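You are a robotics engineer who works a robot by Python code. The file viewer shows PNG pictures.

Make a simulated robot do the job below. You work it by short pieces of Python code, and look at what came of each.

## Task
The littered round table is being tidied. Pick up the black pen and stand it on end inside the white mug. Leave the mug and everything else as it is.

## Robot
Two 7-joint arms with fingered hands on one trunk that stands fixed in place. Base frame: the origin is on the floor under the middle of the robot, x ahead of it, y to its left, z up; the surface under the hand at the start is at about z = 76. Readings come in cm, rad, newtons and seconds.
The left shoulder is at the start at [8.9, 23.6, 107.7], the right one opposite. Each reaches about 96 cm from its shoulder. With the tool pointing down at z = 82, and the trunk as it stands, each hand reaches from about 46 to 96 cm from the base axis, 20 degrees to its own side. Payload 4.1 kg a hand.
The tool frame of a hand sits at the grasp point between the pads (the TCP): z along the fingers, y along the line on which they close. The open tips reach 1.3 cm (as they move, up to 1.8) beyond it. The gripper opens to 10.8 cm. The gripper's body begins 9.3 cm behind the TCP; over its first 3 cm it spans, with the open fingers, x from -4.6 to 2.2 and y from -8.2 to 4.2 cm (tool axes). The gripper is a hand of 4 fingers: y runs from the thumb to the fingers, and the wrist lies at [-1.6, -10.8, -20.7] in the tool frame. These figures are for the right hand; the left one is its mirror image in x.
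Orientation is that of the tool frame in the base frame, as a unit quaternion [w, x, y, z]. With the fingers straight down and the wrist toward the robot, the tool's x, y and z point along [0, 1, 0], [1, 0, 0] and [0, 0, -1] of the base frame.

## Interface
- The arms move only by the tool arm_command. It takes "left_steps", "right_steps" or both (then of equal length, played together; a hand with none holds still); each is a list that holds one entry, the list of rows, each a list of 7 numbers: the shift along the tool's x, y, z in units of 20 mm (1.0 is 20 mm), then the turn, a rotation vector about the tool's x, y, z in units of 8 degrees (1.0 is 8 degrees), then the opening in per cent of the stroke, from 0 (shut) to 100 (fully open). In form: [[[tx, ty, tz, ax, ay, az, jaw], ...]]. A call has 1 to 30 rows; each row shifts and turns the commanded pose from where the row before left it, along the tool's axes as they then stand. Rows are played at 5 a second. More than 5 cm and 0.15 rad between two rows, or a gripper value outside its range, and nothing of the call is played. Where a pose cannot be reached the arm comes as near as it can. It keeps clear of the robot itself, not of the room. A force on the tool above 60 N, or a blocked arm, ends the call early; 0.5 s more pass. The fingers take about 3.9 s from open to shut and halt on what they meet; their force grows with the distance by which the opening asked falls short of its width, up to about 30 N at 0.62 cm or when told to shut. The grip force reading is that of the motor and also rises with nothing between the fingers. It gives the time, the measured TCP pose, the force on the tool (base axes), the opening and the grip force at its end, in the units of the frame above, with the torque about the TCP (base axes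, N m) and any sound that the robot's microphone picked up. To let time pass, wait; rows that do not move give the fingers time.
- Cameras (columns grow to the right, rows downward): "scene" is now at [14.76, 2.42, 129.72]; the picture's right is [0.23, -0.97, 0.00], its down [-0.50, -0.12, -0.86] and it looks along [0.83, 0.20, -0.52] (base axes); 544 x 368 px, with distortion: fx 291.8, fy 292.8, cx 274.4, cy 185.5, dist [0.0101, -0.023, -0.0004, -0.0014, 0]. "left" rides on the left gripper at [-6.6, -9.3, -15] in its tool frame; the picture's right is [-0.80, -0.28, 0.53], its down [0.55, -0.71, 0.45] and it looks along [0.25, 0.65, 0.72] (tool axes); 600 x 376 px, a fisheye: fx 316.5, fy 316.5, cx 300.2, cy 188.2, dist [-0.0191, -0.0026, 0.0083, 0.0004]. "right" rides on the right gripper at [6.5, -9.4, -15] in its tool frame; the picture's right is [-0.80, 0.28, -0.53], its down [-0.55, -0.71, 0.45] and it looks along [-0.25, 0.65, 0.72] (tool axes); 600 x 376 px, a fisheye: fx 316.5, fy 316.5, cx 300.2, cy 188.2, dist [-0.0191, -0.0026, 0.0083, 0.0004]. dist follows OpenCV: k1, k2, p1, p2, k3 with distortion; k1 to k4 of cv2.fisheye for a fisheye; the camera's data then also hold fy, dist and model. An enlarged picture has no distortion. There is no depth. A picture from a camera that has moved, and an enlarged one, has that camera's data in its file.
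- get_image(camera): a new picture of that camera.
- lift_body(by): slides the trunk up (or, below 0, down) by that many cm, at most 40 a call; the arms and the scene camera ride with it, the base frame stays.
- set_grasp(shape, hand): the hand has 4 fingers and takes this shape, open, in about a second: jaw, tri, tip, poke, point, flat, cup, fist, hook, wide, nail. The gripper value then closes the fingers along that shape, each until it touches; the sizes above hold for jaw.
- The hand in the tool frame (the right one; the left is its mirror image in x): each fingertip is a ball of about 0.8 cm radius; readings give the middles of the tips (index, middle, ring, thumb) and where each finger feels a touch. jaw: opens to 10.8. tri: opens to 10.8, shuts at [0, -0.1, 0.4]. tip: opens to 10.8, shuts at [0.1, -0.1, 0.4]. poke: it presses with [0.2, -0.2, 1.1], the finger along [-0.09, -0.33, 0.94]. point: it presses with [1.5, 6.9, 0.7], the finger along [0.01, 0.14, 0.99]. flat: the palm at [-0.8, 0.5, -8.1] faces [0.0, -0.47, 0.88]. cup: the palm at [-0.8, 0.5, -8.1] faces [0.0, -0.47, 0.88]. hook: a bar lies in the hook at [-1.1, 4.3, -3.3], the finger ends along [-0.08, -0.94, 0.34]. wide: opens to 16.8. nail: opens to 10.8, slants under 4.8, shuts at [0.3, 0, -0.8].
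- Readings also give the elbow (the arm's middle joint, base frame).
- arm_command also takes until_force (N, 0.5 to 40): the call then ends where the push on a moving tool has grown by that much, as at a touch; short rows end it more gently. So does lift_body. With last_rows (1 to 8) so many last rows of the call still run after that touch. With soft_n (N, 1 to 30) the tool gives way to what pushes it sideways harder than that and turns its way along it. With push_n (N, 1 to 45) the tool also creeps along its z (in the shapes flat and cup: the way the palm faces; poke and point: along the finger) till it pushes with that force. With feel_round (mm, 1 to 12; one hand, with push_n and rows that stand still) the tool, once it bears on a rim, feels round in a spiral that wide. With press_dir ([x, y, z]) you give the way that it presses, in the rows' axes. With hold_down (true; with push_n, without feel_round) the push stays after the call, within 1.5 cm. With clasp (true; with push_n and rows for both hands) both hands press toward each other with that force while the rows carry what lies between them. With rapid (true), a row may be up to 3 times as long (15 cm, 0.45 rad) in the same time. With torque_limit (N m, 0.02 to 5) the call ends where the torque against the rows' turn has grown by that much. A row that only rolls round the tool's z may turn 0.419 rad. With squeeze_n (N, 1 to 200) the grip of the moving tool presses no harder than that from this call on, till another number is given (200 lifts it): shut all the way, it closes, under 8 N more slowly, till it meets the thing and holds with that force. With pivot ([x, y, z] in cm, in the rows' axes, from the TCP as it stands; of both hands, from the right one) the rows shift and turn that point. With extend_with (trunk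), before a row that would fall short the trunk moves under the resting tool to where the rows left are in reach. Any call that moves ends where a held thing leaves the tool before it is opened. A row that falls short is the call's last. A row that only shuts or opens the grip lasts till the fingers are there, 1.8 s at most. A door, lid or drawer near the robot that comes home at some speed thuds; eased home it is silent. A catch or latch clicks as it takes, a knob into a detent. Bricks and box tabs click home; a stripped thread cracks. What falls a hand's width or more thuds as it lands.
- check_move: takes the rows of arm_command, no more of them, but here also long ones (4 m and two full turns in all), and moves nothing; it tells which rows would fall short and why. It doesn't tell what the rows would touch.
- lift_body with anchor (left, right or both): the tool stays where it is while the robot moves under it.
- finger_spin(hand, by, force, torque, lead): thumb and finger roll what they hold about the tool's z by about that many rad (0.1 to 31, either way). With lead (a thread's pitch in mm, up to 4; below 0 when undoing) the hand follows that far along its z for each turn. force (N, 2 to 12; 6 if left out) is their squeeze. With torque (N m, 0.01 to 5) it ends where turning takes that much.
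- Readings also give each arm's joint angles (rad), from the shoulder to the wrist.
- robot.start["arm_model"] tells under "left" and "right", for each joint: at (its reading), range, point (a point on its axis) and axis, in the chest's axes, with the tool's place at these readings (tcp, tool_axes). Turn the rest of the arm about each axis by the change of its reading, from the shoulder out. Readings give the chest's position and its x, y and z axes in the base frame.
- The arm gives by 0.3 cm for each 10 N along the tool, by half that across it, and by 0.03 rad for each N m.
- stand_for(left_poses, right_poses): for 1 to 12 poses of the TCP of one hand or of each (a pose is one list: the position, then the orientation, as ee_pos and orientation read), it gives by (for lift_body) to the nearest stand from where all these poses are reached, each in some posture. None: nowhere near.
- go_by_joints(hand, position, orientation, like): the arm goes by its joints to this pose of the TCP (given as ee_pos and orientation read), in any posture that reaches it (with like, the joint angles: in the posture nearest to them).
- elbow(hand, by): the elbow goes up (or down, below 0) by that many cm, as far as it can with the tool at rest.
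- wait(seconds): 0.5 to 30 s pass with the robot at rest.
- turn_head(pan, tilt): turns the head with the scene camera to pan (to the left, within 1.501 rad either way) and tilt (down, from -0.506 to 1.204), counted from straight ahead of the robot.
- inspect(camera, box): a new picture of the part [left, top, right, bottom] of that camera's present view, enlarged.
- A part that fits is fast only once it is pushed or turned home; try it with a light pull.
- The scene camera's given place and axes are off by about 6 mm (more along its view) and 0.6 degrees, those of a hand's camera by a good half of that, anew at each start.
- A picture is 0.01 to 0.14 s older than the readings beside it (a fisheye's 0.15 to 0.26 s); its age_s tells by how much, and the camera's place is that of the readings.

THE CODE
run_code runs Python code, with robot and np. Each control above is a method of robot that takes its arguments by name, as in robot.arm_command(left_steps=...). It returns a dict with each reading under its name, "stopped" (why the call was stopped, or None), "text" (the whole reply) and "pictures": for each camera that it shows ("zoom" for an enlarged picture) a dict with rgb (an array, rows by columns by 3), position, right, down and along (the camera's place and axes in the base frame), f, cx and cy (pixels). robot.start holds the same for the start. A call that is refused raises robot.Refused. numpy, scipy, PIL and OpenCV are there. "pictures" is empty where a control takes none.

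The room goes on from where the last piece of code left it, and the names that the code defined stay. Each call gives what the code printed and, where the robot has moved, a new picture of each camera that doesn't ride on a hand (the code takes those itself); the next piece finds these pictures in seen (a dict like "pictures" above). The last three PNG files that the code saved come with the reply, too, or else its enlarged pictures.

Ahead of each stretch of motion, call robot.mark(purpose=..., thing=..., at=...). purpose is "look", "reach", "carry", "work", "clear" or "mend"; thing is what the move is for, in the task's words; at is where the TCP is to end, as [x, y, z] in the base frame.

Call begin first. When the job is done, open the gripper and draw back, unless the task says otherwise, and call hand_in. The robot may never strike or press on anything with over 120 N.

Request:
begin()

```text
The code runs in /workdir/runs/start0.
time: 0.0
left_ee_pos: [46.59, 33.78, 111.61]
left_orientation: [0.0, 0.708, 0.706, -0.001]
left_wrist_force: [0.0, 0.1, -0.6]
left_moment: [0.01, -0.01, 0.04]
left_finger_gap: 10.78
left_finger_force: 0.0
left_shape: jaw
left_fingertips: [[-0.87, 6.09, 0.36], [0.99, 6.26, 0.36], [2.79, 6.23, -0.05], [0.71, -6.14, 0.22]]
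left_joint angles: [1.051, 1.606, -0.25, 2.012, -1.529, 1.682, -2.419]
left_elbow: [19.9, 59.6, 115.97]
right_ee_pos: [67.36, -3.78, 115.57]
right_orientation: [-0.001, 0.707, 0.707, -0.002]
right_wrist_force: [0.6, 0.7, -0.4]
right_moment: [-0.03, 0.03, -0.01]
right_finger_gap: 10.8
right_finger_force: 0.2
right_shape: jaw
right_fingertips: [[0.86, 6.11, 0.4], [-1.01, 6.17, 0.44], [-2.8, 6.18, -0.01], [-0.65, -6.1, 0.18]]
right_joint angles: [1.609, 0.588, -0.716, 1.677, 1.068, -1.967, 1.169]
right_elbow: [46.26, -30.69, 115.21]
trunk travel left (down, up): [-57.3, 36.7]
chest position: [0.45, 0.2, 106.58]
chest axes: [[1.0, -0.0002, -0.0039], [0.0002, 1.0, -0.0015], [0.0039, 0.0015, 1.0]]
head pan, tilt: [0.236, 0.538]
at 0 s; pictures: scene
```

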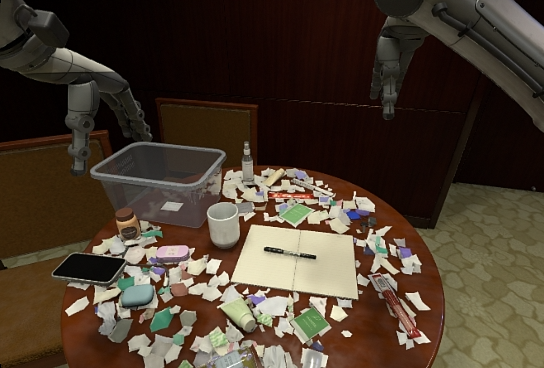

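```python
from PIL import Image
import json
print(robot.start.keys())
print({k:v for k,v in robot.start['pictures']['scene'].items() if k!='rgb'})
print(robot.start['arm_model'])
a=robot.inspect(camera='scene',box=[190,180,370,310])
Image.fromarray(a['pictures']['zoom']['rgb']).save('z1.png')
print({k:v for k,v in a['pictures']['zoom'].items() if k!='rgb'}, a['pictures']['zoom']['rgb'].shape)
b=robot.inspect(camera='scene',box=[250,225,330,280])
Image.fromarray(b['pictures']['zoom']['rgb']).save('z2.png')
print({k:v for k,v in b['pictures']['zoom'].items() if k!='rgb'}, b['pictures']['zoom']['rgb'].shape)
c=robot.inspect(camera='scene',box=[184,195,264,255])
Image.fromarray(c['pictures']['zoom']['rgb']).save('z3.png')
print({k:v for k,v in c['pictures']['zoom'].items() if k!='rgb'}, c['pictures']['zoom']['rgb'].shape)
```

```text
dict_keys(['stopped', 'text', 'time', 'left_ee_pos', 'left_orientation', 'left_wrist_force', 'left_moment', 'left_finger_gap', 'left_finger_force', 'left_shape', 'left_fingertips', 'left_joint angles', 'left_elbow', 'right_ee_pos', 'right_orientation', 'right_wrist_force', 'right_moment', 'right_finger_gap', 'right_finger_force', 'right_shape', 'right_fingertips', 'right_joint angles', 'right_elbow', 'trunk travel left (down, up)', 'chest position', 'chest axes', 'head pan, tilt', 'pictures', 'arm_model'])
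{'position': array([ 14.76,   2.42, 129.72]), 'right': array([ 2.340e-01, -9.722e-01,  6.000e-04]), 'down': array([-0.5012, -0.1211, -0.8568]), 'along': array([ 0.8331,  0.2002, -0.5156]), 'f': 291.8, 'cx': 274.4, 'cy': 185.5, 'fy': 292.8, 'dist': array([ 0.0101, -0.023 , -0.0004, -0.0014,  0.    ]), 'model': 'radial', 'age_s': 0.056}
{'left': {'at': [1.05051, 1.605, -0.24923, 2.01219, -1.52961, 1.6832, -2.41833], 'range': [[-1.15192, 2.96706], [-0.40143, 2.56563], [-2.56563, 2.56563], [0.03491, 2.51327], [-2.86234, 2.86234], [-2.00713, 2.00713], [-3.00197, 3.00197]], 'point': [[6.58, 16.4, 0.08], [8.47, 23.44, 1.14], [11.08, 34.47, 3.01], [19.33, 59.33, 9.5], [26.43, 54.72, 16.56], [34.74, 35.03, 26.03], [38.08, 35.04, 21.66]], 'axis': [[0.0012, -0.9549, -0.297], [0.4939, -0.2577, 0.8305], [-0.2273, -0.9601, -0.1627], [0.6915, -0.0415, -0.7212], [-0.5229, 0.6601, -0.5393], [0.5265, 0.7477, 0.4047], [-0.6075, -0.0021, 0.7943]], 'slides': [False, False, False, False, False, False, False], 'tcp': [45.7, 33.47, 5.41], 'tool_axes': [[0.0011, 1.0, 0.0035], [1.0, -0.0011, 0.0071], [0.0071, 0.0035, -1.0]]}, 'right': {'at': [1.60972, 0.588, -0.71611, 1.67691, 1.06814, -1.96646, 1.1692], 'range': [[-1.15192, 2.96706], [-0.40143, 2.56563], [-2.56563, 2.56563], [0.03491, 2.51327], [-2.86234, 2.86234], [-2.00713, 2.00713], [-3.00197, 3.00197]], 'point': [[6.58, -16.73, 0.03], [8.75, -23.42, 2.19], [19.75, -26.41, 3.6], [45.9, -30.79, 8.6], [49.51, -22.37, 14.74], [55.46, -5.88, 30.2], [58.8, -5.87, 25.83]], 'axis': [[-0.0011, -0.9558, 0.2941], [0.0426, -0.2939, -0.9549], [0.9576, -0.2605, 0.1229], [-0.2428, -0.5009, 0.8308], [0.0525, 0.8483, 0.5268], [0.7318, -0.3917, 0.5578], [0.6068, 0.0018, -0.7949]], 'slides': [False, False, False, False, False, False, False], 'tcp': [66.41, -4.21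, 9.57], 'tool_axes': [[-0.0005, 1.0, 0.0019], [1.0, 0.0005, 0.0062], [0.0062, 0.0019, -1.0]]}}
{'position': array([ 14.76,   2.42, 129.72]), 'right': array([ 2.340e-01, -9.722e-01,  6.000e-04]), 'down': array([-0.5012, -0.1211, -0.8568]), 'along': array([ 0.8331,  0.2002, -0.5156]), 'f': 835.7, 'cx': 255.5, 'cy': 15.5, 'age_s': 0.056} (371, 544, 3)
{'position': array([ 14.76,   2.42, 129.72]), 'right': array([ 2.340e-01, -9.722e-01,  6.000e-04]), 'down': array([-0.5012, -0.1211, -0.8568]), 'along': array([ 0.8331,  0.2002, -0.5156]), 'f': 1975.9, 'cx': 166.0, 'cy': -266.7, 'age_s': 0.056} (371, 544, 3)
{'position': array([ 14.76,   2.42, 129.72]), 'right': array([ 2.340e-01, -9.722e-01,  6.000e-04]), 'down': array([-0.5012, -0.1211, -0.8568]), 'along': array([ 0.8331,  0.2002, -0.5156]), 'f': 1812.2, 'cx': 584.4, 'cy': -59.1, 'age_s': 0.056} (371, 544, 3)
at 0 s; pictures: z1.png, z2.png, z3.png
```

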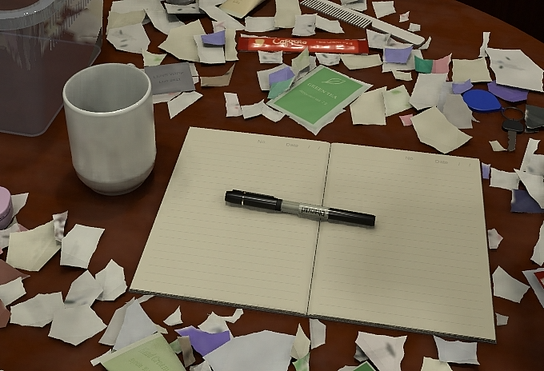

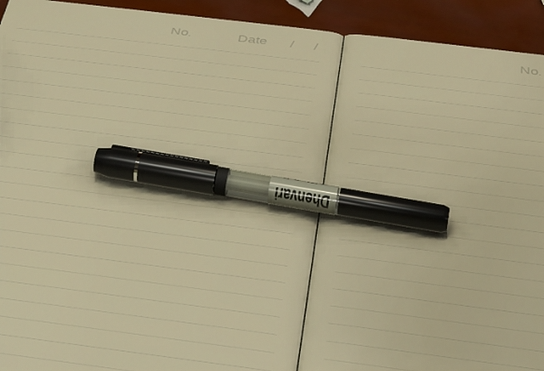

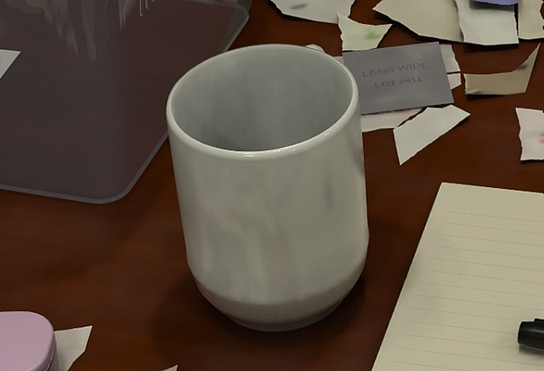

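```python
Z1=a['pictures']['zoom'];Z2=b['pictures']['zoom'];Z3=c['pictures']['zoom']
L0=robot.get_image(camera='left')['pictures']['left']
R0=robot.get_image(camera='right')['pictures']['right']
for n,p in (('L0',L0),('R0',R0)):
    print({k:v for k,v in p.items() if k!='rgb'})
    Image.fromarray(p['rgb']).resize((1200,752),Image.LANCZOS).save(n+'.png')
import cv2
def ray(p,u,v):
    fy=p.get('fy',p['f'])
    K=np.array([[p['f'],0,p['cx']],[0,fy,p['cy']],[0,0,1.]])
    pt=np.array([[[u,v]]],float)
    if 'dist' in p and p.get('dist') is not None:
        if 'fish' in p['model']:
            x,y=cv2.fisheye.undistortPoints(pt,K,np.array(p['dist'],float)).ravel()
        else:
            x,y=cv2.undistortPoints(pt,K,np.array(p['dist'],float)).ravel()
    else:
        x=(u-p['cx'])/p['f'];y=(v-p['cy'])/fy
    d=np.array(p['along'])+x*np.array(p['right'])+y*np.array(p['down'])
    return np.array(p['position'],float),d/np.linalg.norm(d)
def onz(p,u,v,z):
    o,d=ray(p,u,v);return o+d*(z-o[2])/d[2]
def proj(p,X):
    X=np.array(X,float)-p['position']
    c=np.array([X@p['right'],X@p['down'],X@p['along']])
    fy=p.get('fy',p['f'])
    K=np.array([[p['f'],0,p['cx']],[0,fy,p['cy']],[0,0,1.]])
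    if 'dist' in p:
        if 'fish' in p['model']:
            return cv2.fisheye.projectPoints(c.reshape(1,1,3),np.zeros(3),np.zeros(3),K,np.array(p['dist'],float))[0].ravel()
        return cv2.projectPoints(c.reshape(1,1,3),np.zeros(3),np.zeros(3),K,np.array(p['dist'],float))[0].ravel()
    return np.array([p['cx']+p['f']*c[0]/c[2],p['cy']+fy*c[1]/c[2]])
def tri(*rs):
    A=np.zeros((3,3));B=np.zeros(3)
    for o,d in rs:
        M=np.eye(3)-np.outer(d,d);A+=M;B+=M@o
    X=np.linalg.solve(A,B)
    return X,[np.linalg.norm(np.cross(X-o,d)) for o,d in rs]
np.set_printoptions(precision=3,suppress=True)
print(onz(Z2,95,162,77.3),onz(Z2,449,220,77.3))
print(onz(Z3,285,290,76))
```

```text
{'position': array([ 37.24,  27.17, 126.67]), 'right': array([-0.2855, -0.7975, -0.5315]), 'down': array([-0.7054,  0.5503, -0.4469]), 'along': array([ 0.6489,  0.2473, -0.7196]), 'f': 316.5, 'cx': 300.2, 'cy': 188.2, 'fy': 316.5, 'dist': array([-0.0191, -0.0026,  0.0083,  0.0004]), 'model': 'fisheye', 'age_s': 0.179}
{'position': array([ 57.98,   2.75, 130.63]), 'right': array([ 0.2836, -0.7967,  0.5336]), 'down': array([-0.7061, -0.55  , -0.446 ]), 'along': array([ 0.6489, -0.2503, -0.7186]), 'f': 316.5, 'cx': 300.2, 'cy': 188.2, 'fy': 316.5, 'dist': array([-0.0191, -0.0026,  0.0083,  0.0004]), 'model': 'fisheye', 'age_s': 0.212}
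[68.258 18.027 77.3  ] [68.378  4.666 77.3  ]
[69.832 29.052 76.   ]
at 0 s; pictures: L0.png, R0.png
```

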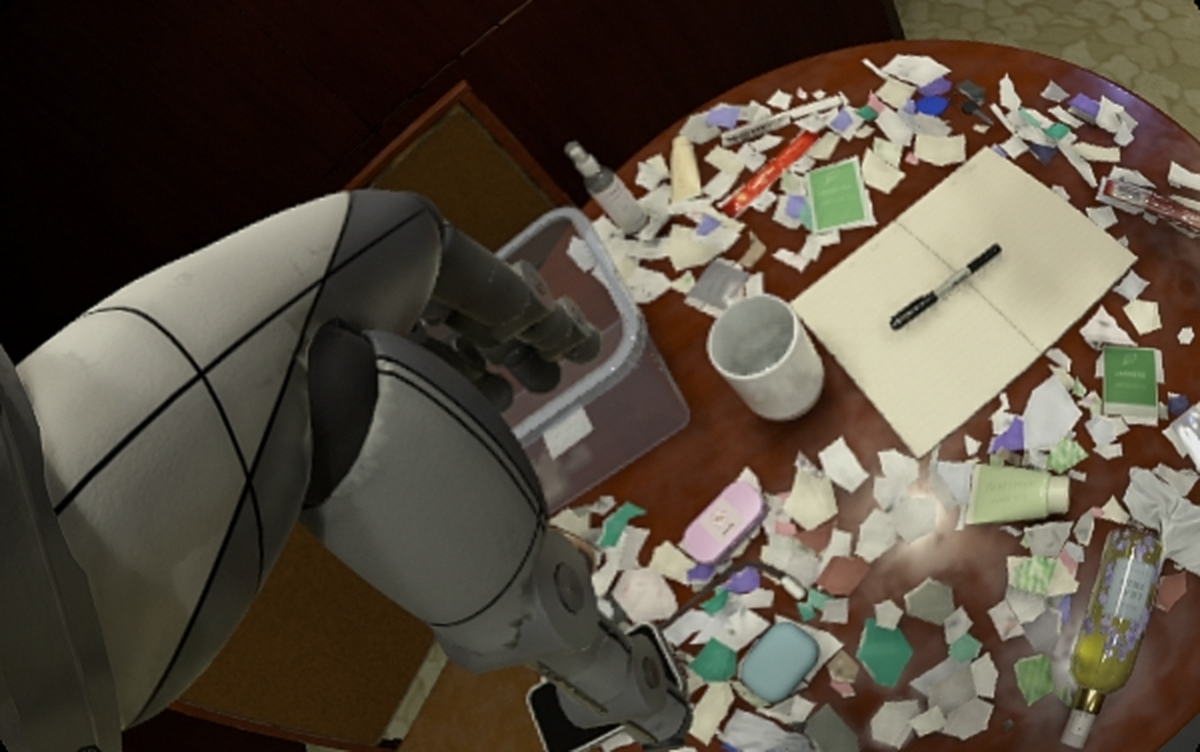

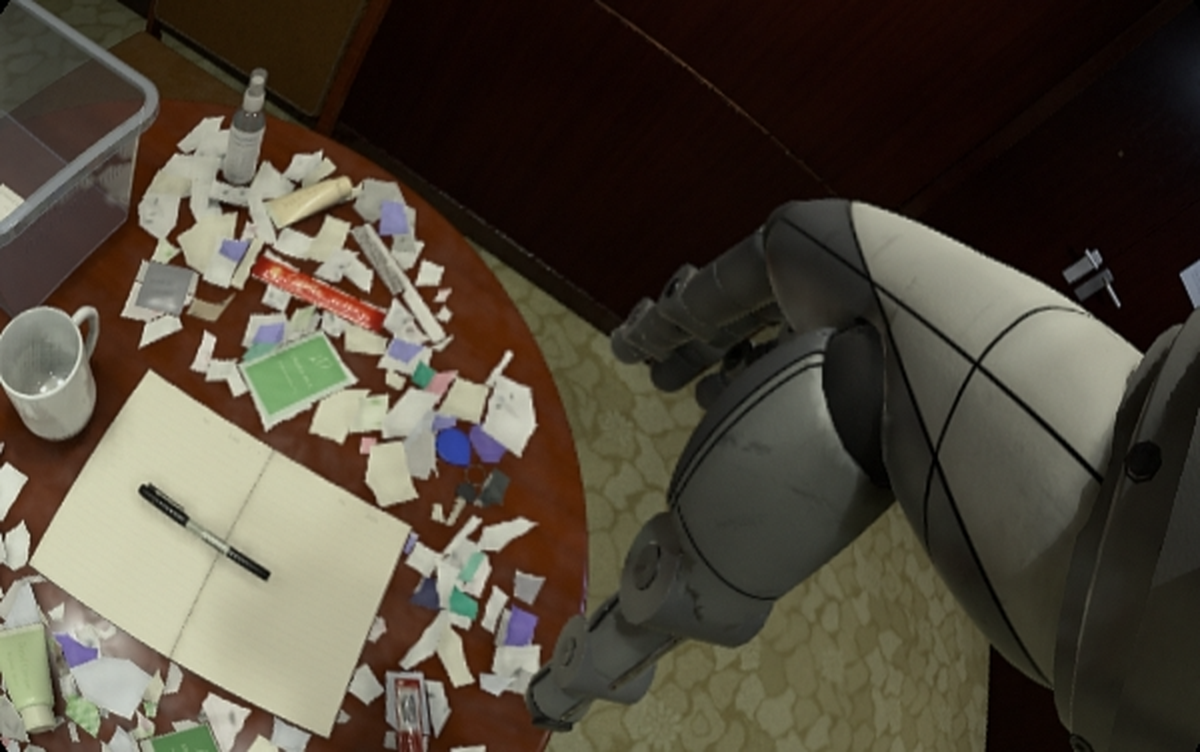

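```python
def zoom(cam,box,name,scale=2):
    p=robot.inspect(camera=cam,box=box)['pictures']['zoom']
    im=Image.fromarray(p['rgb']);im.resize((im.width*scale,im.height*scale),Image.LANCZOS).save(name+'.png')
    return p
LZ1=zoom('left',[425,110,525,175],'LZ1')
RZ1=zoom('right',[52,232,152,297],'RZ1')
Image.fromarray(Z2['rgb']).resize((1088,742),Image.LANCZOS).save('Z2.png')
print(LZ1['rgb'].shape,RZ1['rgb'].shape)
print({k:v for k,v in LZ1.items() if k!='rgb'})
```

```text
(600, 600, 3) (600, 600, 3)
{'position': array([ 37.24,  27.17, 126.67]), 'right': array([-0.285, -0.797, -0.531]), 'down': array([-0.705,  0.55 , -0.447]), 'along': array([ 0.649,  0.247, -0.72 ]), 'f': 1251.6, 'cx': -523.0, 'cy': 522.9, 'age_s': 0.179}
at 0 s; pictures: LZ1.png, RZ1.png, Z2.png
```

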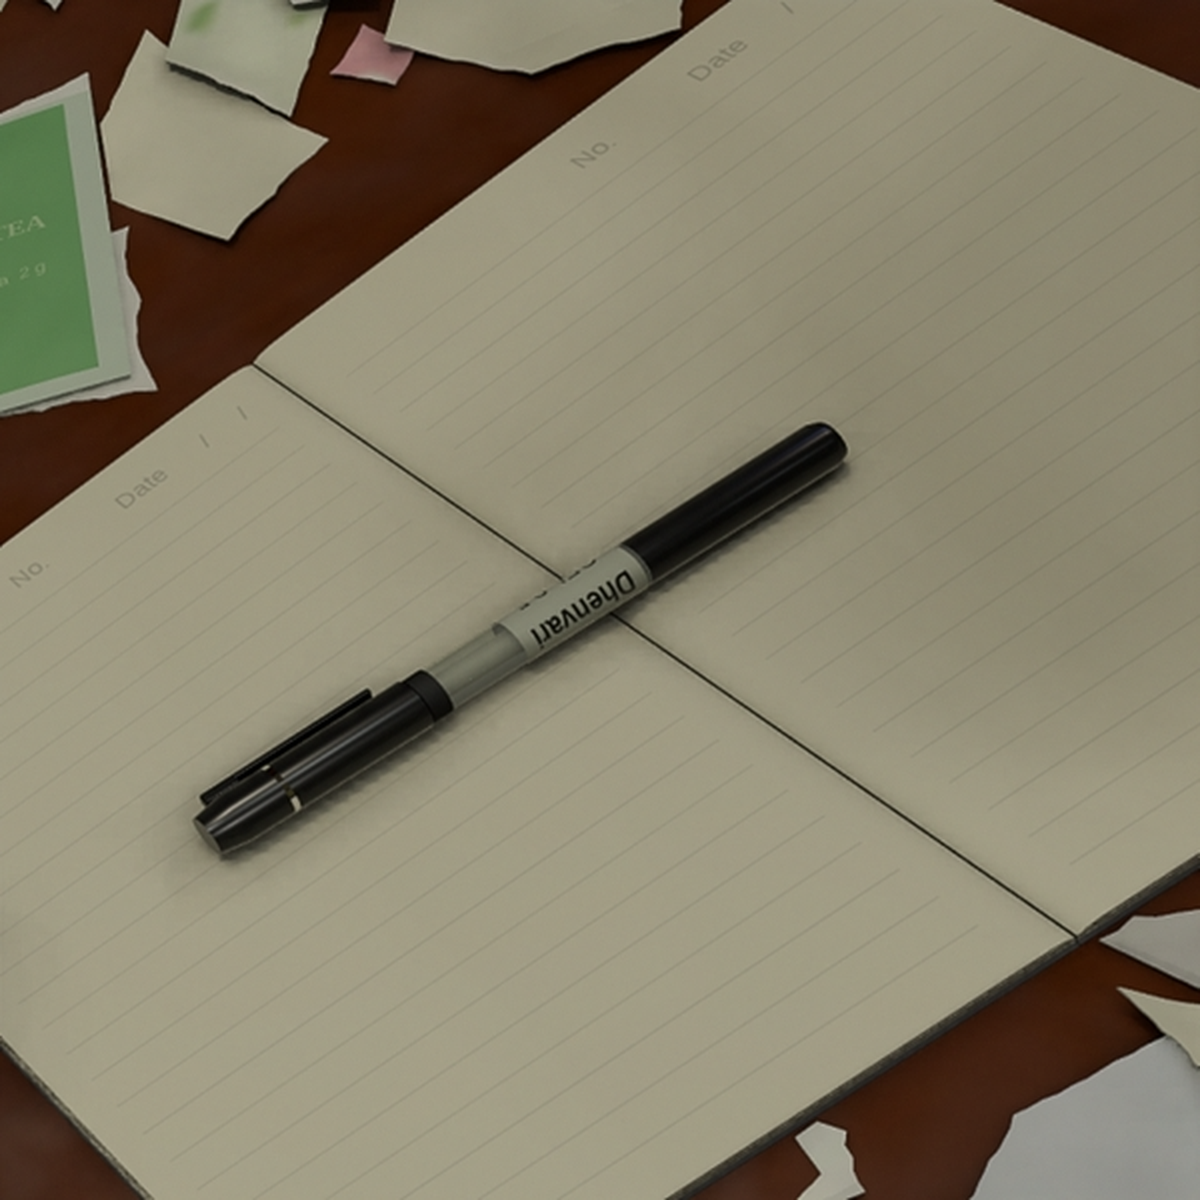

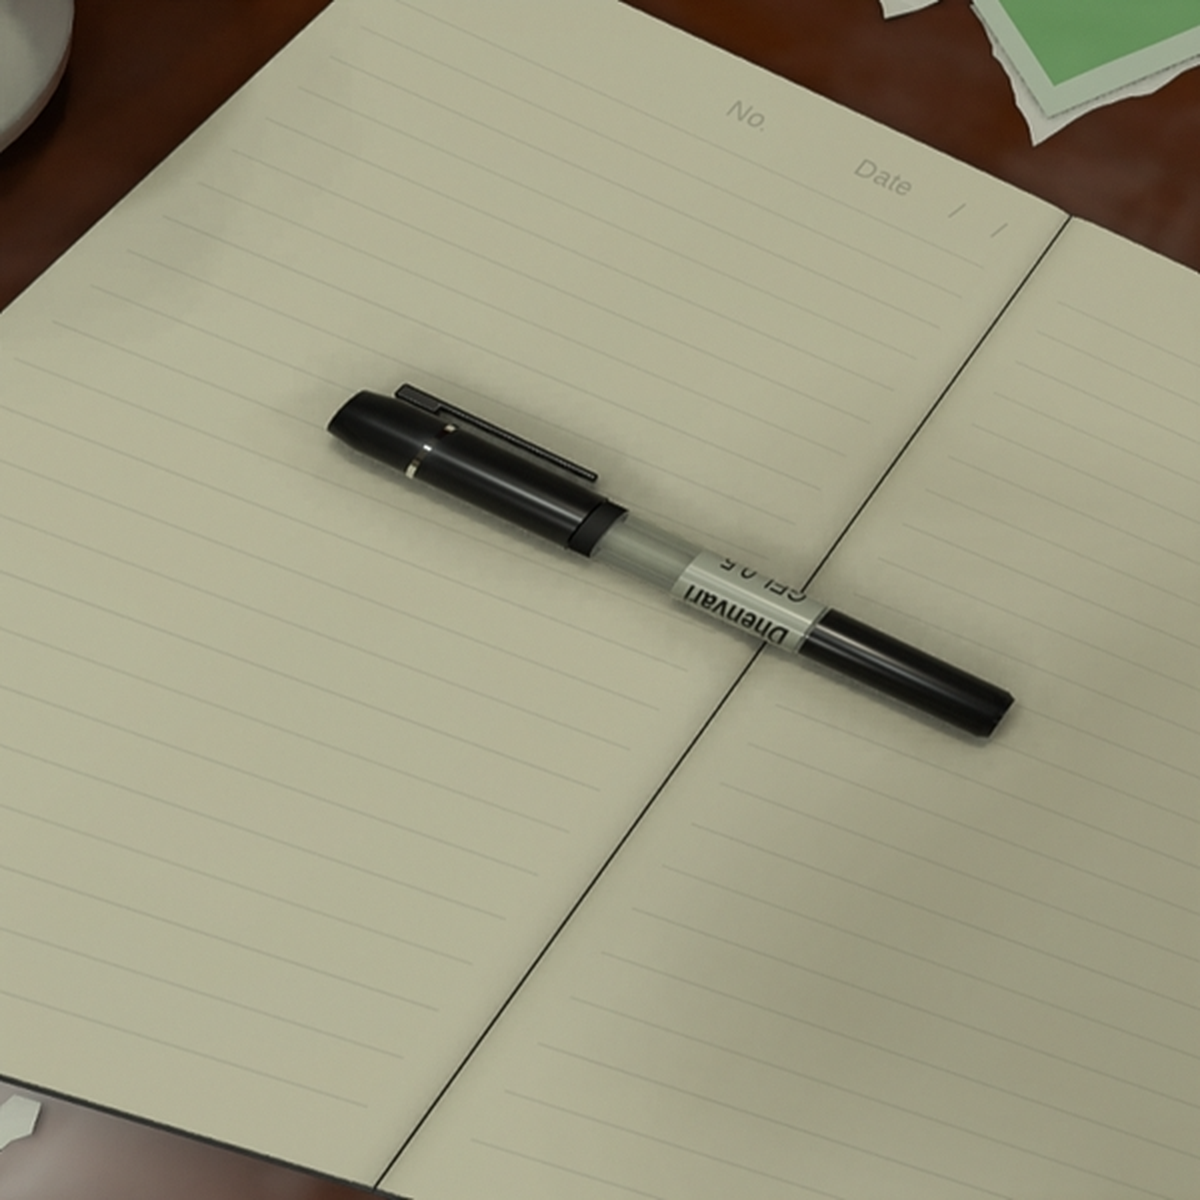

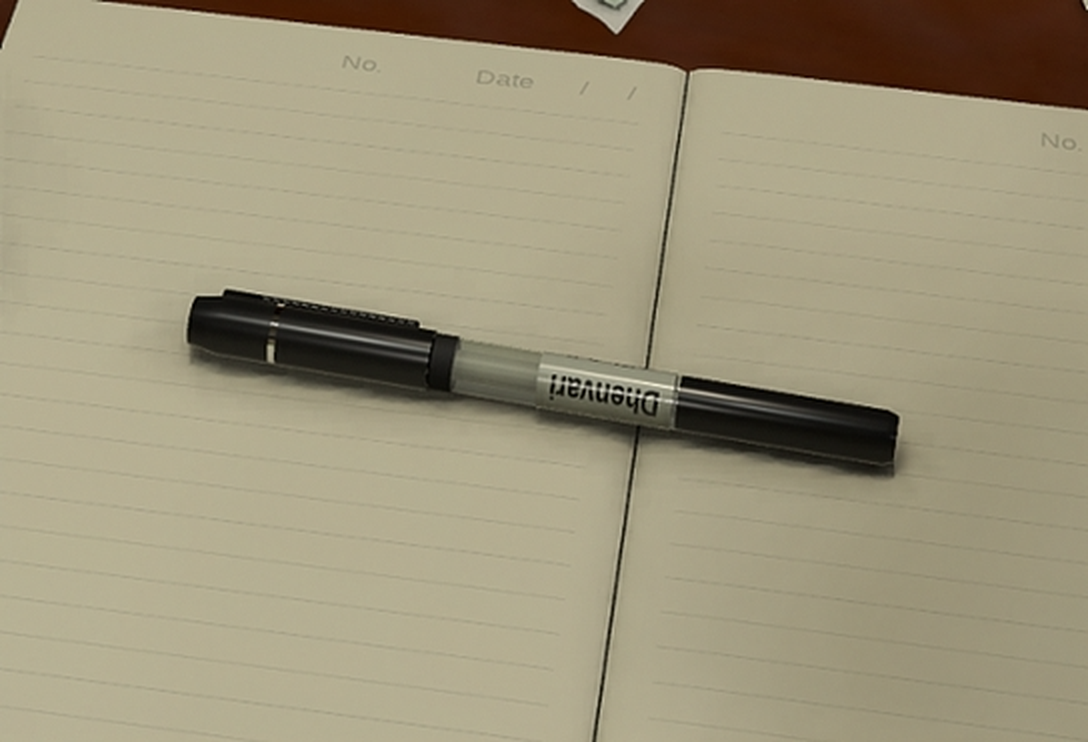

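```python
LZ2=zoom('left',[325,138,445,218],'LZ2')
RZ2=zoom('right',[0,145,110,225],'RZ2')
Image.fromarray(Z3['rgb']).resize((1088,742),Image.LANCZOS).save('Z3.png')
```

```text
at 0 s; pictures: LZ2.png, RZ2.png, Z3.png
```

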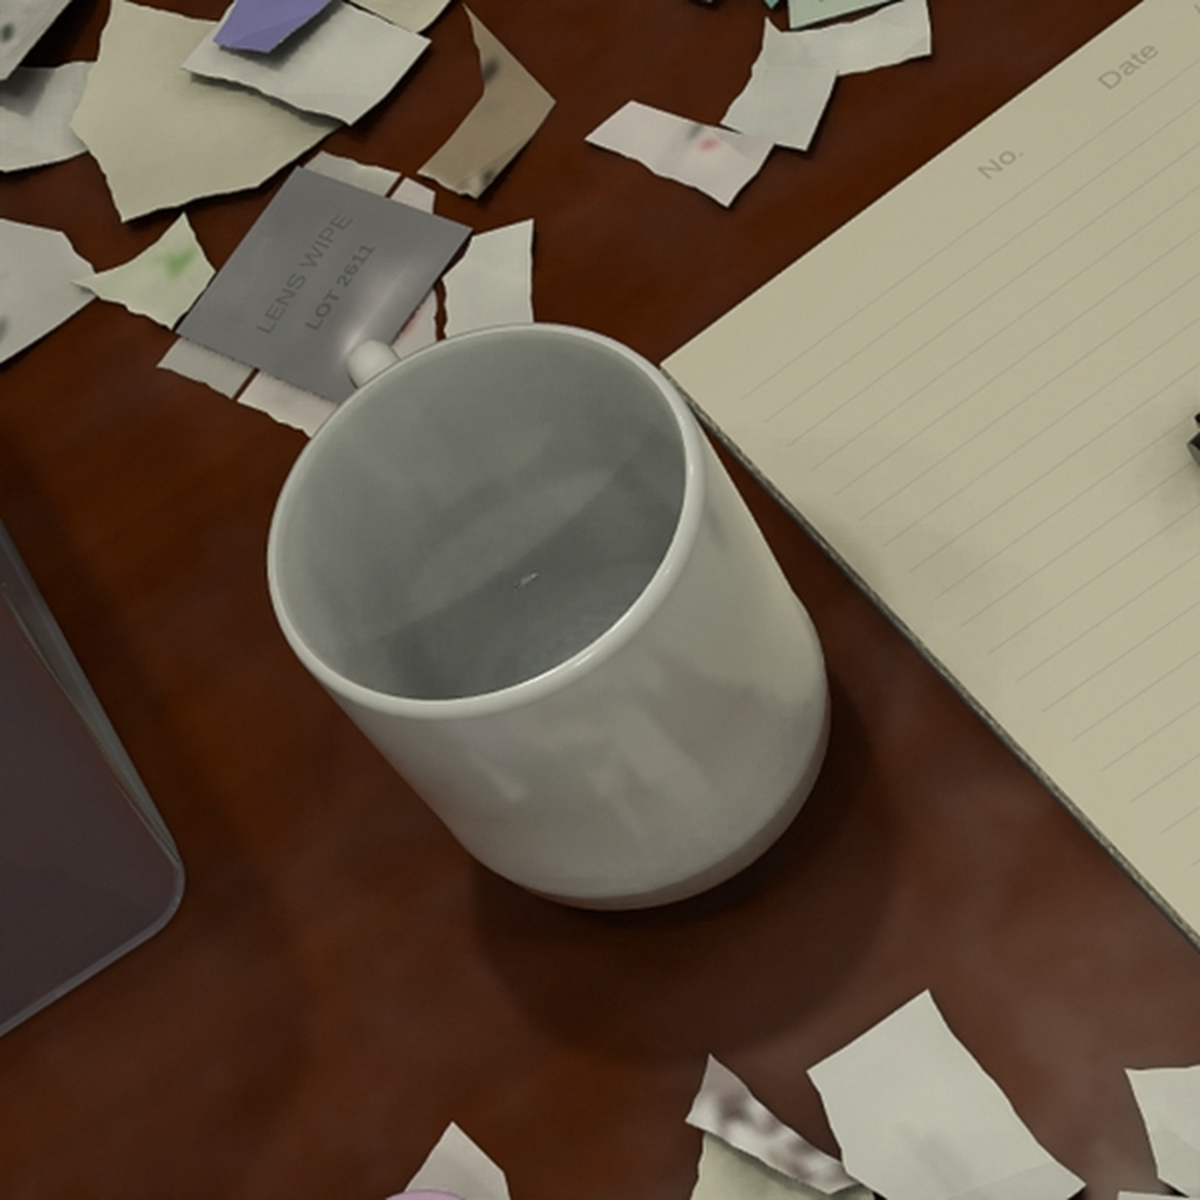

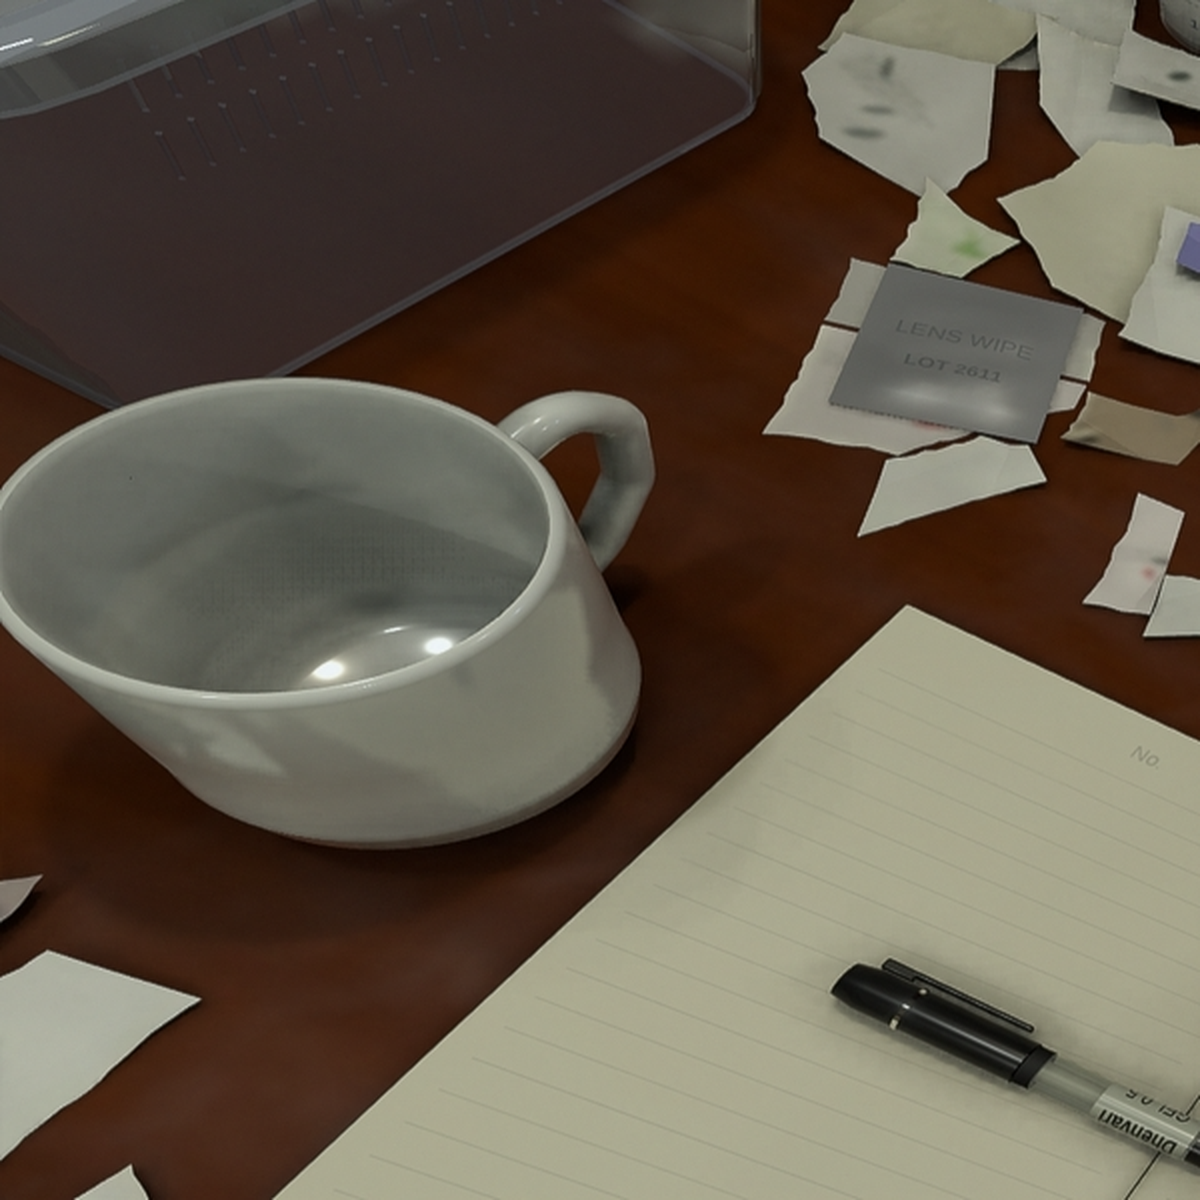

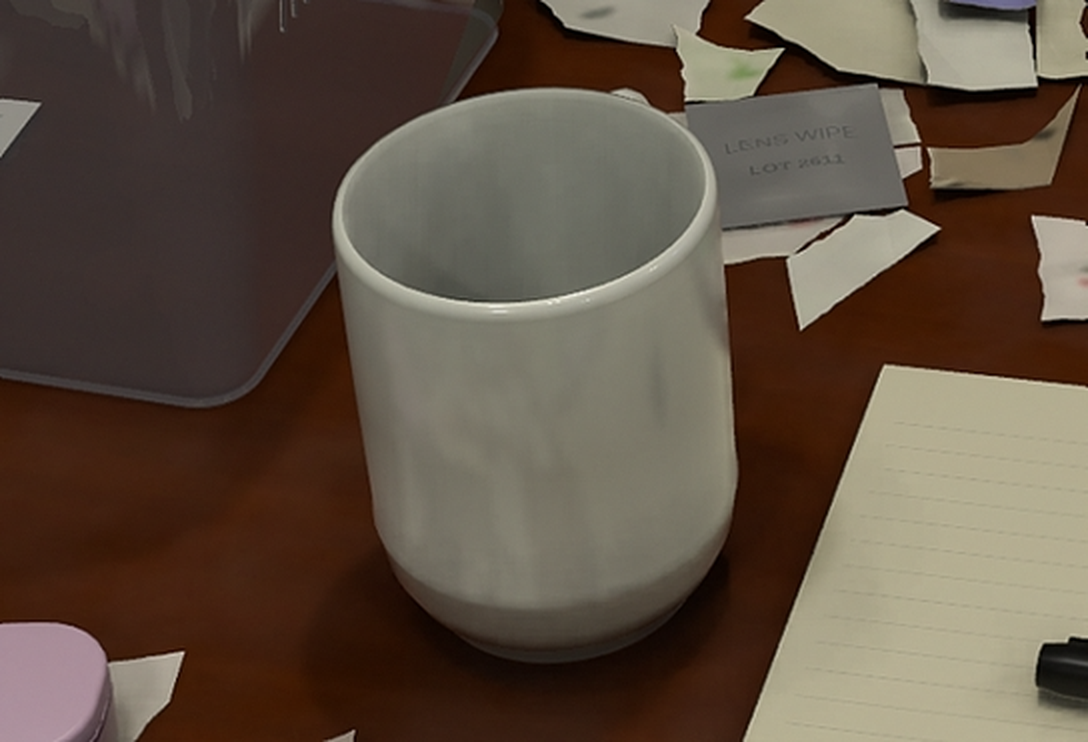

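```python
def r2(p,u,v,s=2): return ray(p,(u+.5)/s-.5,(v+.5)/s-.5)
F={'cap':[(LZ1,208,838),(RZ1,344,411),(Z2,189,322)],
'tail':[(LZ1,835,438),(RZ1,1001,717),(Z2,896,438)],
'label':[(LZ1,640,561),(RZ1,814,630),(Z2,677,403)],
'spinefar':[(LZ1,253,363),(RZ1,1071,215),(Z2,689,71)],
'spinenear':[(LZ1,1076,937),(RZ1,375,1187),(Z1,616,630)],
'nbcorner':[(LZ2,663,363),(RZ2,907,605),(Z3,884,365)],
'wipe1':[(LZ2,472,230),(RZ2,1037,442),(Z3,907,206)],
'wipe2':[(LZ2,298,167),(RZ2,1083,307),(Z3,877,84)],
'paper':[(LZ2,533,220),(RZ2,1046,481),(Z3,940,229)],
}
for k,v in F.items():
    rs=[r2(*x) for x in v]
    print(k,*[np.round(x,2) for x in tri(*rs)],'LR',tri(*rs[:2])[0],'RS',tri(*rs[1:])[0])
rim={'L':(LZ2,[(275,560),(300,470),(350,403),(420,355),(530,328),(620,352),(680,415),(694,480),(670,570),(600,650),(520,693),(430,709),(350,688),(295,630)]),
'R':(RZ2,[(3,540),(50,455),(150,403),(290,383),(420,402),(520,455),(558,530),(520,610),(420,668),(300,695),(200,699),(100,678),(30,632)]),
'S':(Z3,[(338,220),(370,158),(450,110),(550,91),(650,109),(700,150),(711,195),(680,252),(600,295),(500,311),(410,297),(355,260)])}
from scipy.optimize import least_squares
def res(x,keys):
    out=[]
    for k in keys:
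        p,pts=rim[k]
        for u,v in pts:
            o,d=r2(p,u,v);X=o+d*(x[2]-o[2])/d[2]
            out.append(np.hypot(*(X[:2]-x[:2]))-x[3])
    return out
for keys in ('LRS','LR','RS','LS'):
    s=least_squares(res,[68,28,86,4],args=(keys,));print(keys,s.x,np.std(s.fun))
S0=robot.start['pictures']['scene']
zoom('scene',[80,130,260,260],'box')
```

```text
cap [66.81 17.24 78.33] [0.72 0.49 0.55] LR [67.139 17.073 77.094] RS [67.277 17.428 78.237]
tail [66.87  4.22 78.55] [0.73 0.53 0.48] LR [67.194  3.782 77.429] RS [67.427  4.375 78.279]
label [66.83  8.12 78.53] [0.72 0.53 0.51] LR [67.144  7.75  77.451] RS [67.384  8.313 78.243]
spinefar [76.82  9.52 77.79] [0.64 0.45 0.49] LR [77.349  9.213 76.614] RS [77.262  9.652 77.728]
spinenear [56.63  8.09 77.75] [0.77 0.54 0.47] LR [56.736  7.751 76.51 ] RS [57.147  8.245 77.539]
nbcorner [75.98 23.4  77.67] [0.67 0.44 0.58] LR [76.503 23.37  76.384] RS [76.349 23.522 77.74 ]
wipe1 [82.34 24.82 77.33] [0.63 0.42 0.59] LR [82.997 24.828 76.028] RS [82.628 24.897 77.486]
wipe2 [87.13 27.13 77.34] [0.62 0.39 0.58] LR [87.857 27.201 76.077] RS [87.355 27.169 77.573]
paper [81.27 23.67 77.62] [0.61 0.41 0.57] LR [81.895 23.653 76.355] RS [81.553 23.74  77.78 ]
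LRS [67.932 27.941 87.424  3.644] 0.48235100176003454
LR [68.52  28.174 85.947  3.733] 0.2759347364310434
RS [68.407 27.986 87.399  3.626] 0.27417590189429175
LS [66.236 27.659 88.911  3.521] 0.23361699781584705
at 0 s; pictures: box.png
```

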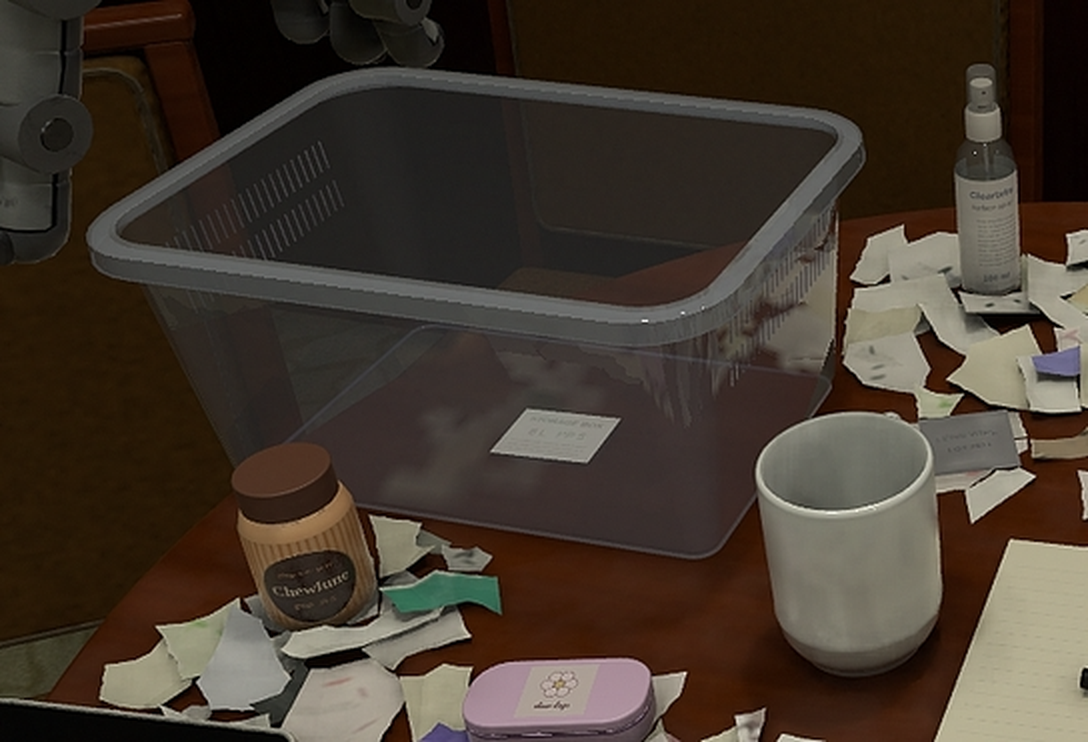

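```python
from scipy.spatial.transform import Rotation as Rot, Slerp
def q2R(q): return Rot.from_quat([q[1],q[2],q[3],q[0]])
def R2q(R): x,y,z,w=R.as_quat(); return [w,x,y,z]
DOWN=Rot.from_matrix(np.array([[0,1,0],[1,0,0],[0,0,-1.]]).T)
rx=lambda d:Rot.from_euler('x',d,degrees=True)
ry=lambda d:Rot.from_euler('y',d,degrees=True)
rz=lambda d:Rot.from_euler('z',d,degrees=True)
def rows_from(p,R,poses):
    rows=[];p=np.array(p,float)
    for P,Q,j in poses:
        P=np.array(P,float)
        t=R.inv().apply(P-p)/2; a=np.degrees((R.inv()*Q).as_rotvec())/8
        rows.append([*map(float,t),*map(float,a),float(j)]);p,R=P,Q
    return rows
st=robot.start
pL,RL=np.array(st['left_ee_pos']),q2R(st['left_orientation'])
for tilt in (0,25):
  for yaw in (30,50,70):
    G=rx(tilt)*DOWN; U=rz(yaw)*rx(-90)*G
    poses=[([67.2,6,86],G,30),([67.2,6,77.2],G,20),([67.2,6,90],G,0),([68.5,28,101],U,0),([68.5,28,88],U,0)]
    r=robot.check_move(left_steps=[rows_from(pL,RL,poses)])
    print(tilt,yaw,U.apply([0,0,1]),U.apply([1.6,-10.8,-20.7])+[68.5,28,88],r['text'])
zoom('left',[230,120,370,376],'Lfing')
```

```text
0 30 [ 0.5   -0.866 -0.   ] [48.797 40.527 86.4  ] every row is in reach
left fingertips at the last pose, as now bent (base frame): [[73.9, 30.7, 89.0], [74.0, 30.8, 87.1], [73.8, 31.1, 85.3], [63.2, 24.8, 87.3]]
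0 50 [ 0.766 -0.643 -0.   ] [45.701 33.032 86.4  ] every row is in reach
left fingertips at the last pose, as now bent (base frame): [[72.6, 32.4, 89.0], [72.7, 32.5, 87.1], [72.4, 32.8, 85.3], [64.6, 23.2, 87.3]]
0 70 [ 0.94  -0.342 -0.   ] [45.355 24.931 86.4  ] left hand would fall short: row 4, 5 (row 4: joint 5 at its end (1 is at the shoulder); short by 7.7 cm and 0.593 rad; another posture of the arm reaches the last pose; with extend_with the robot looks for a place from which the rows are in reach)
left fingertips at the last pose, as now bent (base frame): [[70.9, 33.6, 89.0], [70.9, 33.7, 87.1], [70.5, 33.9, 85.3], [66.5, 22.2, 87.3]]
25 30 [ 0.453 -0.785 -0.423] [49.429 39.433 95.298] every row is in reach
left fingertips at the last pose, as now bent (base frame): [[74.1, 30.4, 88.7], [73.7, 31.2, 87.0], [73.2, 32.2, 85.5], [63.1, 25.1, 87.3]]
25 50 [ 0.694 -0.583 -0.423] [46.668 32.22  95.298] every row is in reach
left fingertips at the last pose, as now bent (base frame): [[72.9, 32.2, 88.7], [72.3, 32.8, 87.0], [71.5, 33.6, 85.5], [64.4, 23.4, 87.3]]
25 70 [ 0.852 -0.31  -0.423] [46.542 24.499 95.298] every row is in reach
left fingertips at the last pose, as now bent (base frame): [[71.2, 33.5, 88.7], [70.5, 33.9, 87.0], [69.4, 34.3, 85.5], [66.2, 22.3, 87.3]]
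at 0 s; pictures: scene, Lfing.png
```

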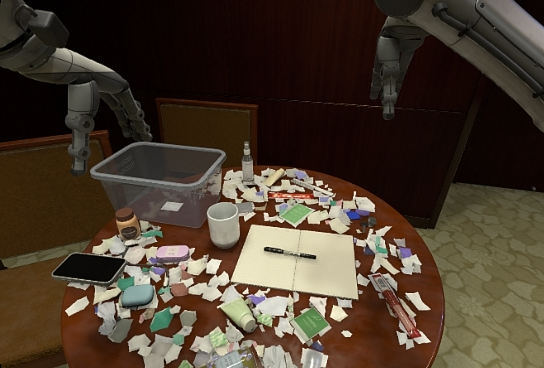

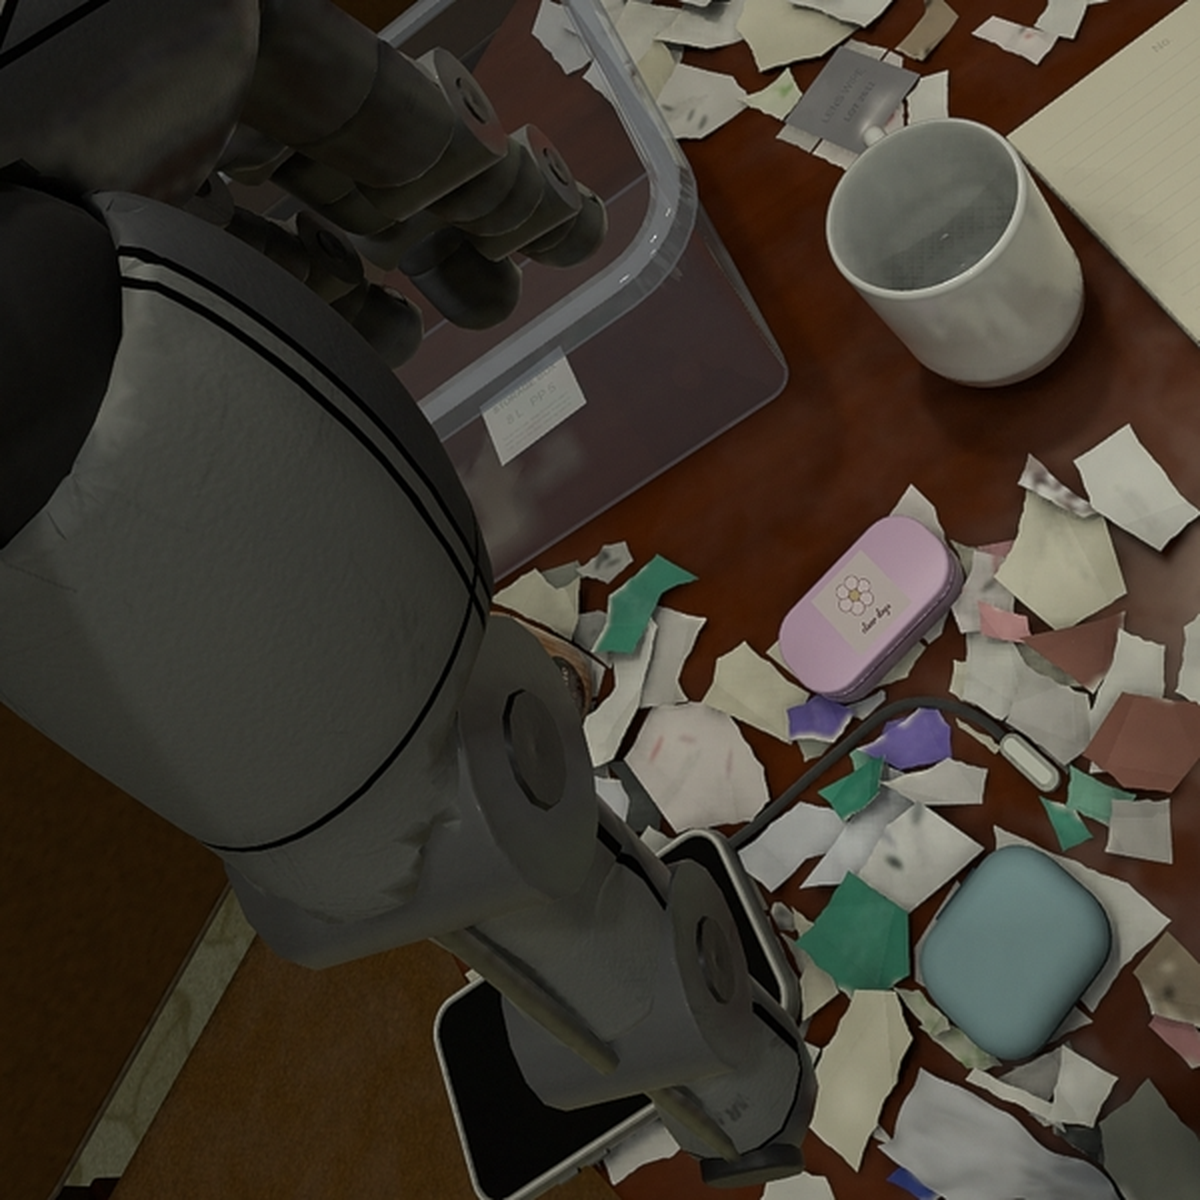

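```python
robot.mark(purpose='reach',thing='black pen',at=[67.2,6,77.3])
r=robot.set_grasp(shape='nail',hand='left');print(r['text'])
zoom('scene',[0,20,200,200],'hand')
L1=robot.get_image(camera='left')['pictures']['left']
Image.fromarray(L1['rgb']).resize((1200,752),Image.LANCZOS).save('L1.png')
```

```text
time: 0.9
left_ee_pos: [46.6, 33.77, 111.61]
left_orientation: [-0.001, 0.708, 0.706, -0.001]
left_wrist_force: [0.2, 0.0, 0.2]
left_moment: [0.0, 0.03, 0.02]
left_finger_gap: 10.4
left_finger_force: 0.0
left_shape: nail
left_fingertips: [[-0.1, 5.96, 0.41], [0.93, -0.5, -4.6], [2.64, -0.86, -5.68], [0.71, -6.14, 0.22]]
left_joint angles: [1.052, 1.604, -0.25, 2.011, -1.529, 1.684, -2.417]
left_elbow: [19.9, 59.6, 115.97]
right_ee_pos: [67.31, -3.8, 115.59]
right_orientation: [-0.001, 0.707, 0.707, -0.002]
right_wrist_force: [-0.1, 0.4, 0.1]
right_moment: [-0.02, 0.0, -0.01]
right_finger_gap: 10.8
right_finger_force: 0.0
right_shape: jaw
right_fingertips: [[0.86, 6.11, 0.4], [-1.01, 6.17, 0.44], [-2.8, 6.18, -0.01], [-0.65, -6.1, 0.18]]
right_joint angles: [1.609, 0.588, -0.716, 1.677, 1.07, -1.969, 1.169]
right_elbow: [46.26, -30.69, 115.21]
trunk travel left (down, up): [-57.3, 36.7]
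chest position: [0.44, 0.2, 106.58]
chest axes: [[1.0, 0.0, -0.0038], [0.0, 1.0, -0.0015], [0.0038, 0.0015, 1.0]]
head pan, tilt: [0.236, 0.538]
at 1 s; pictures: scene, hand.png, L1.png
```

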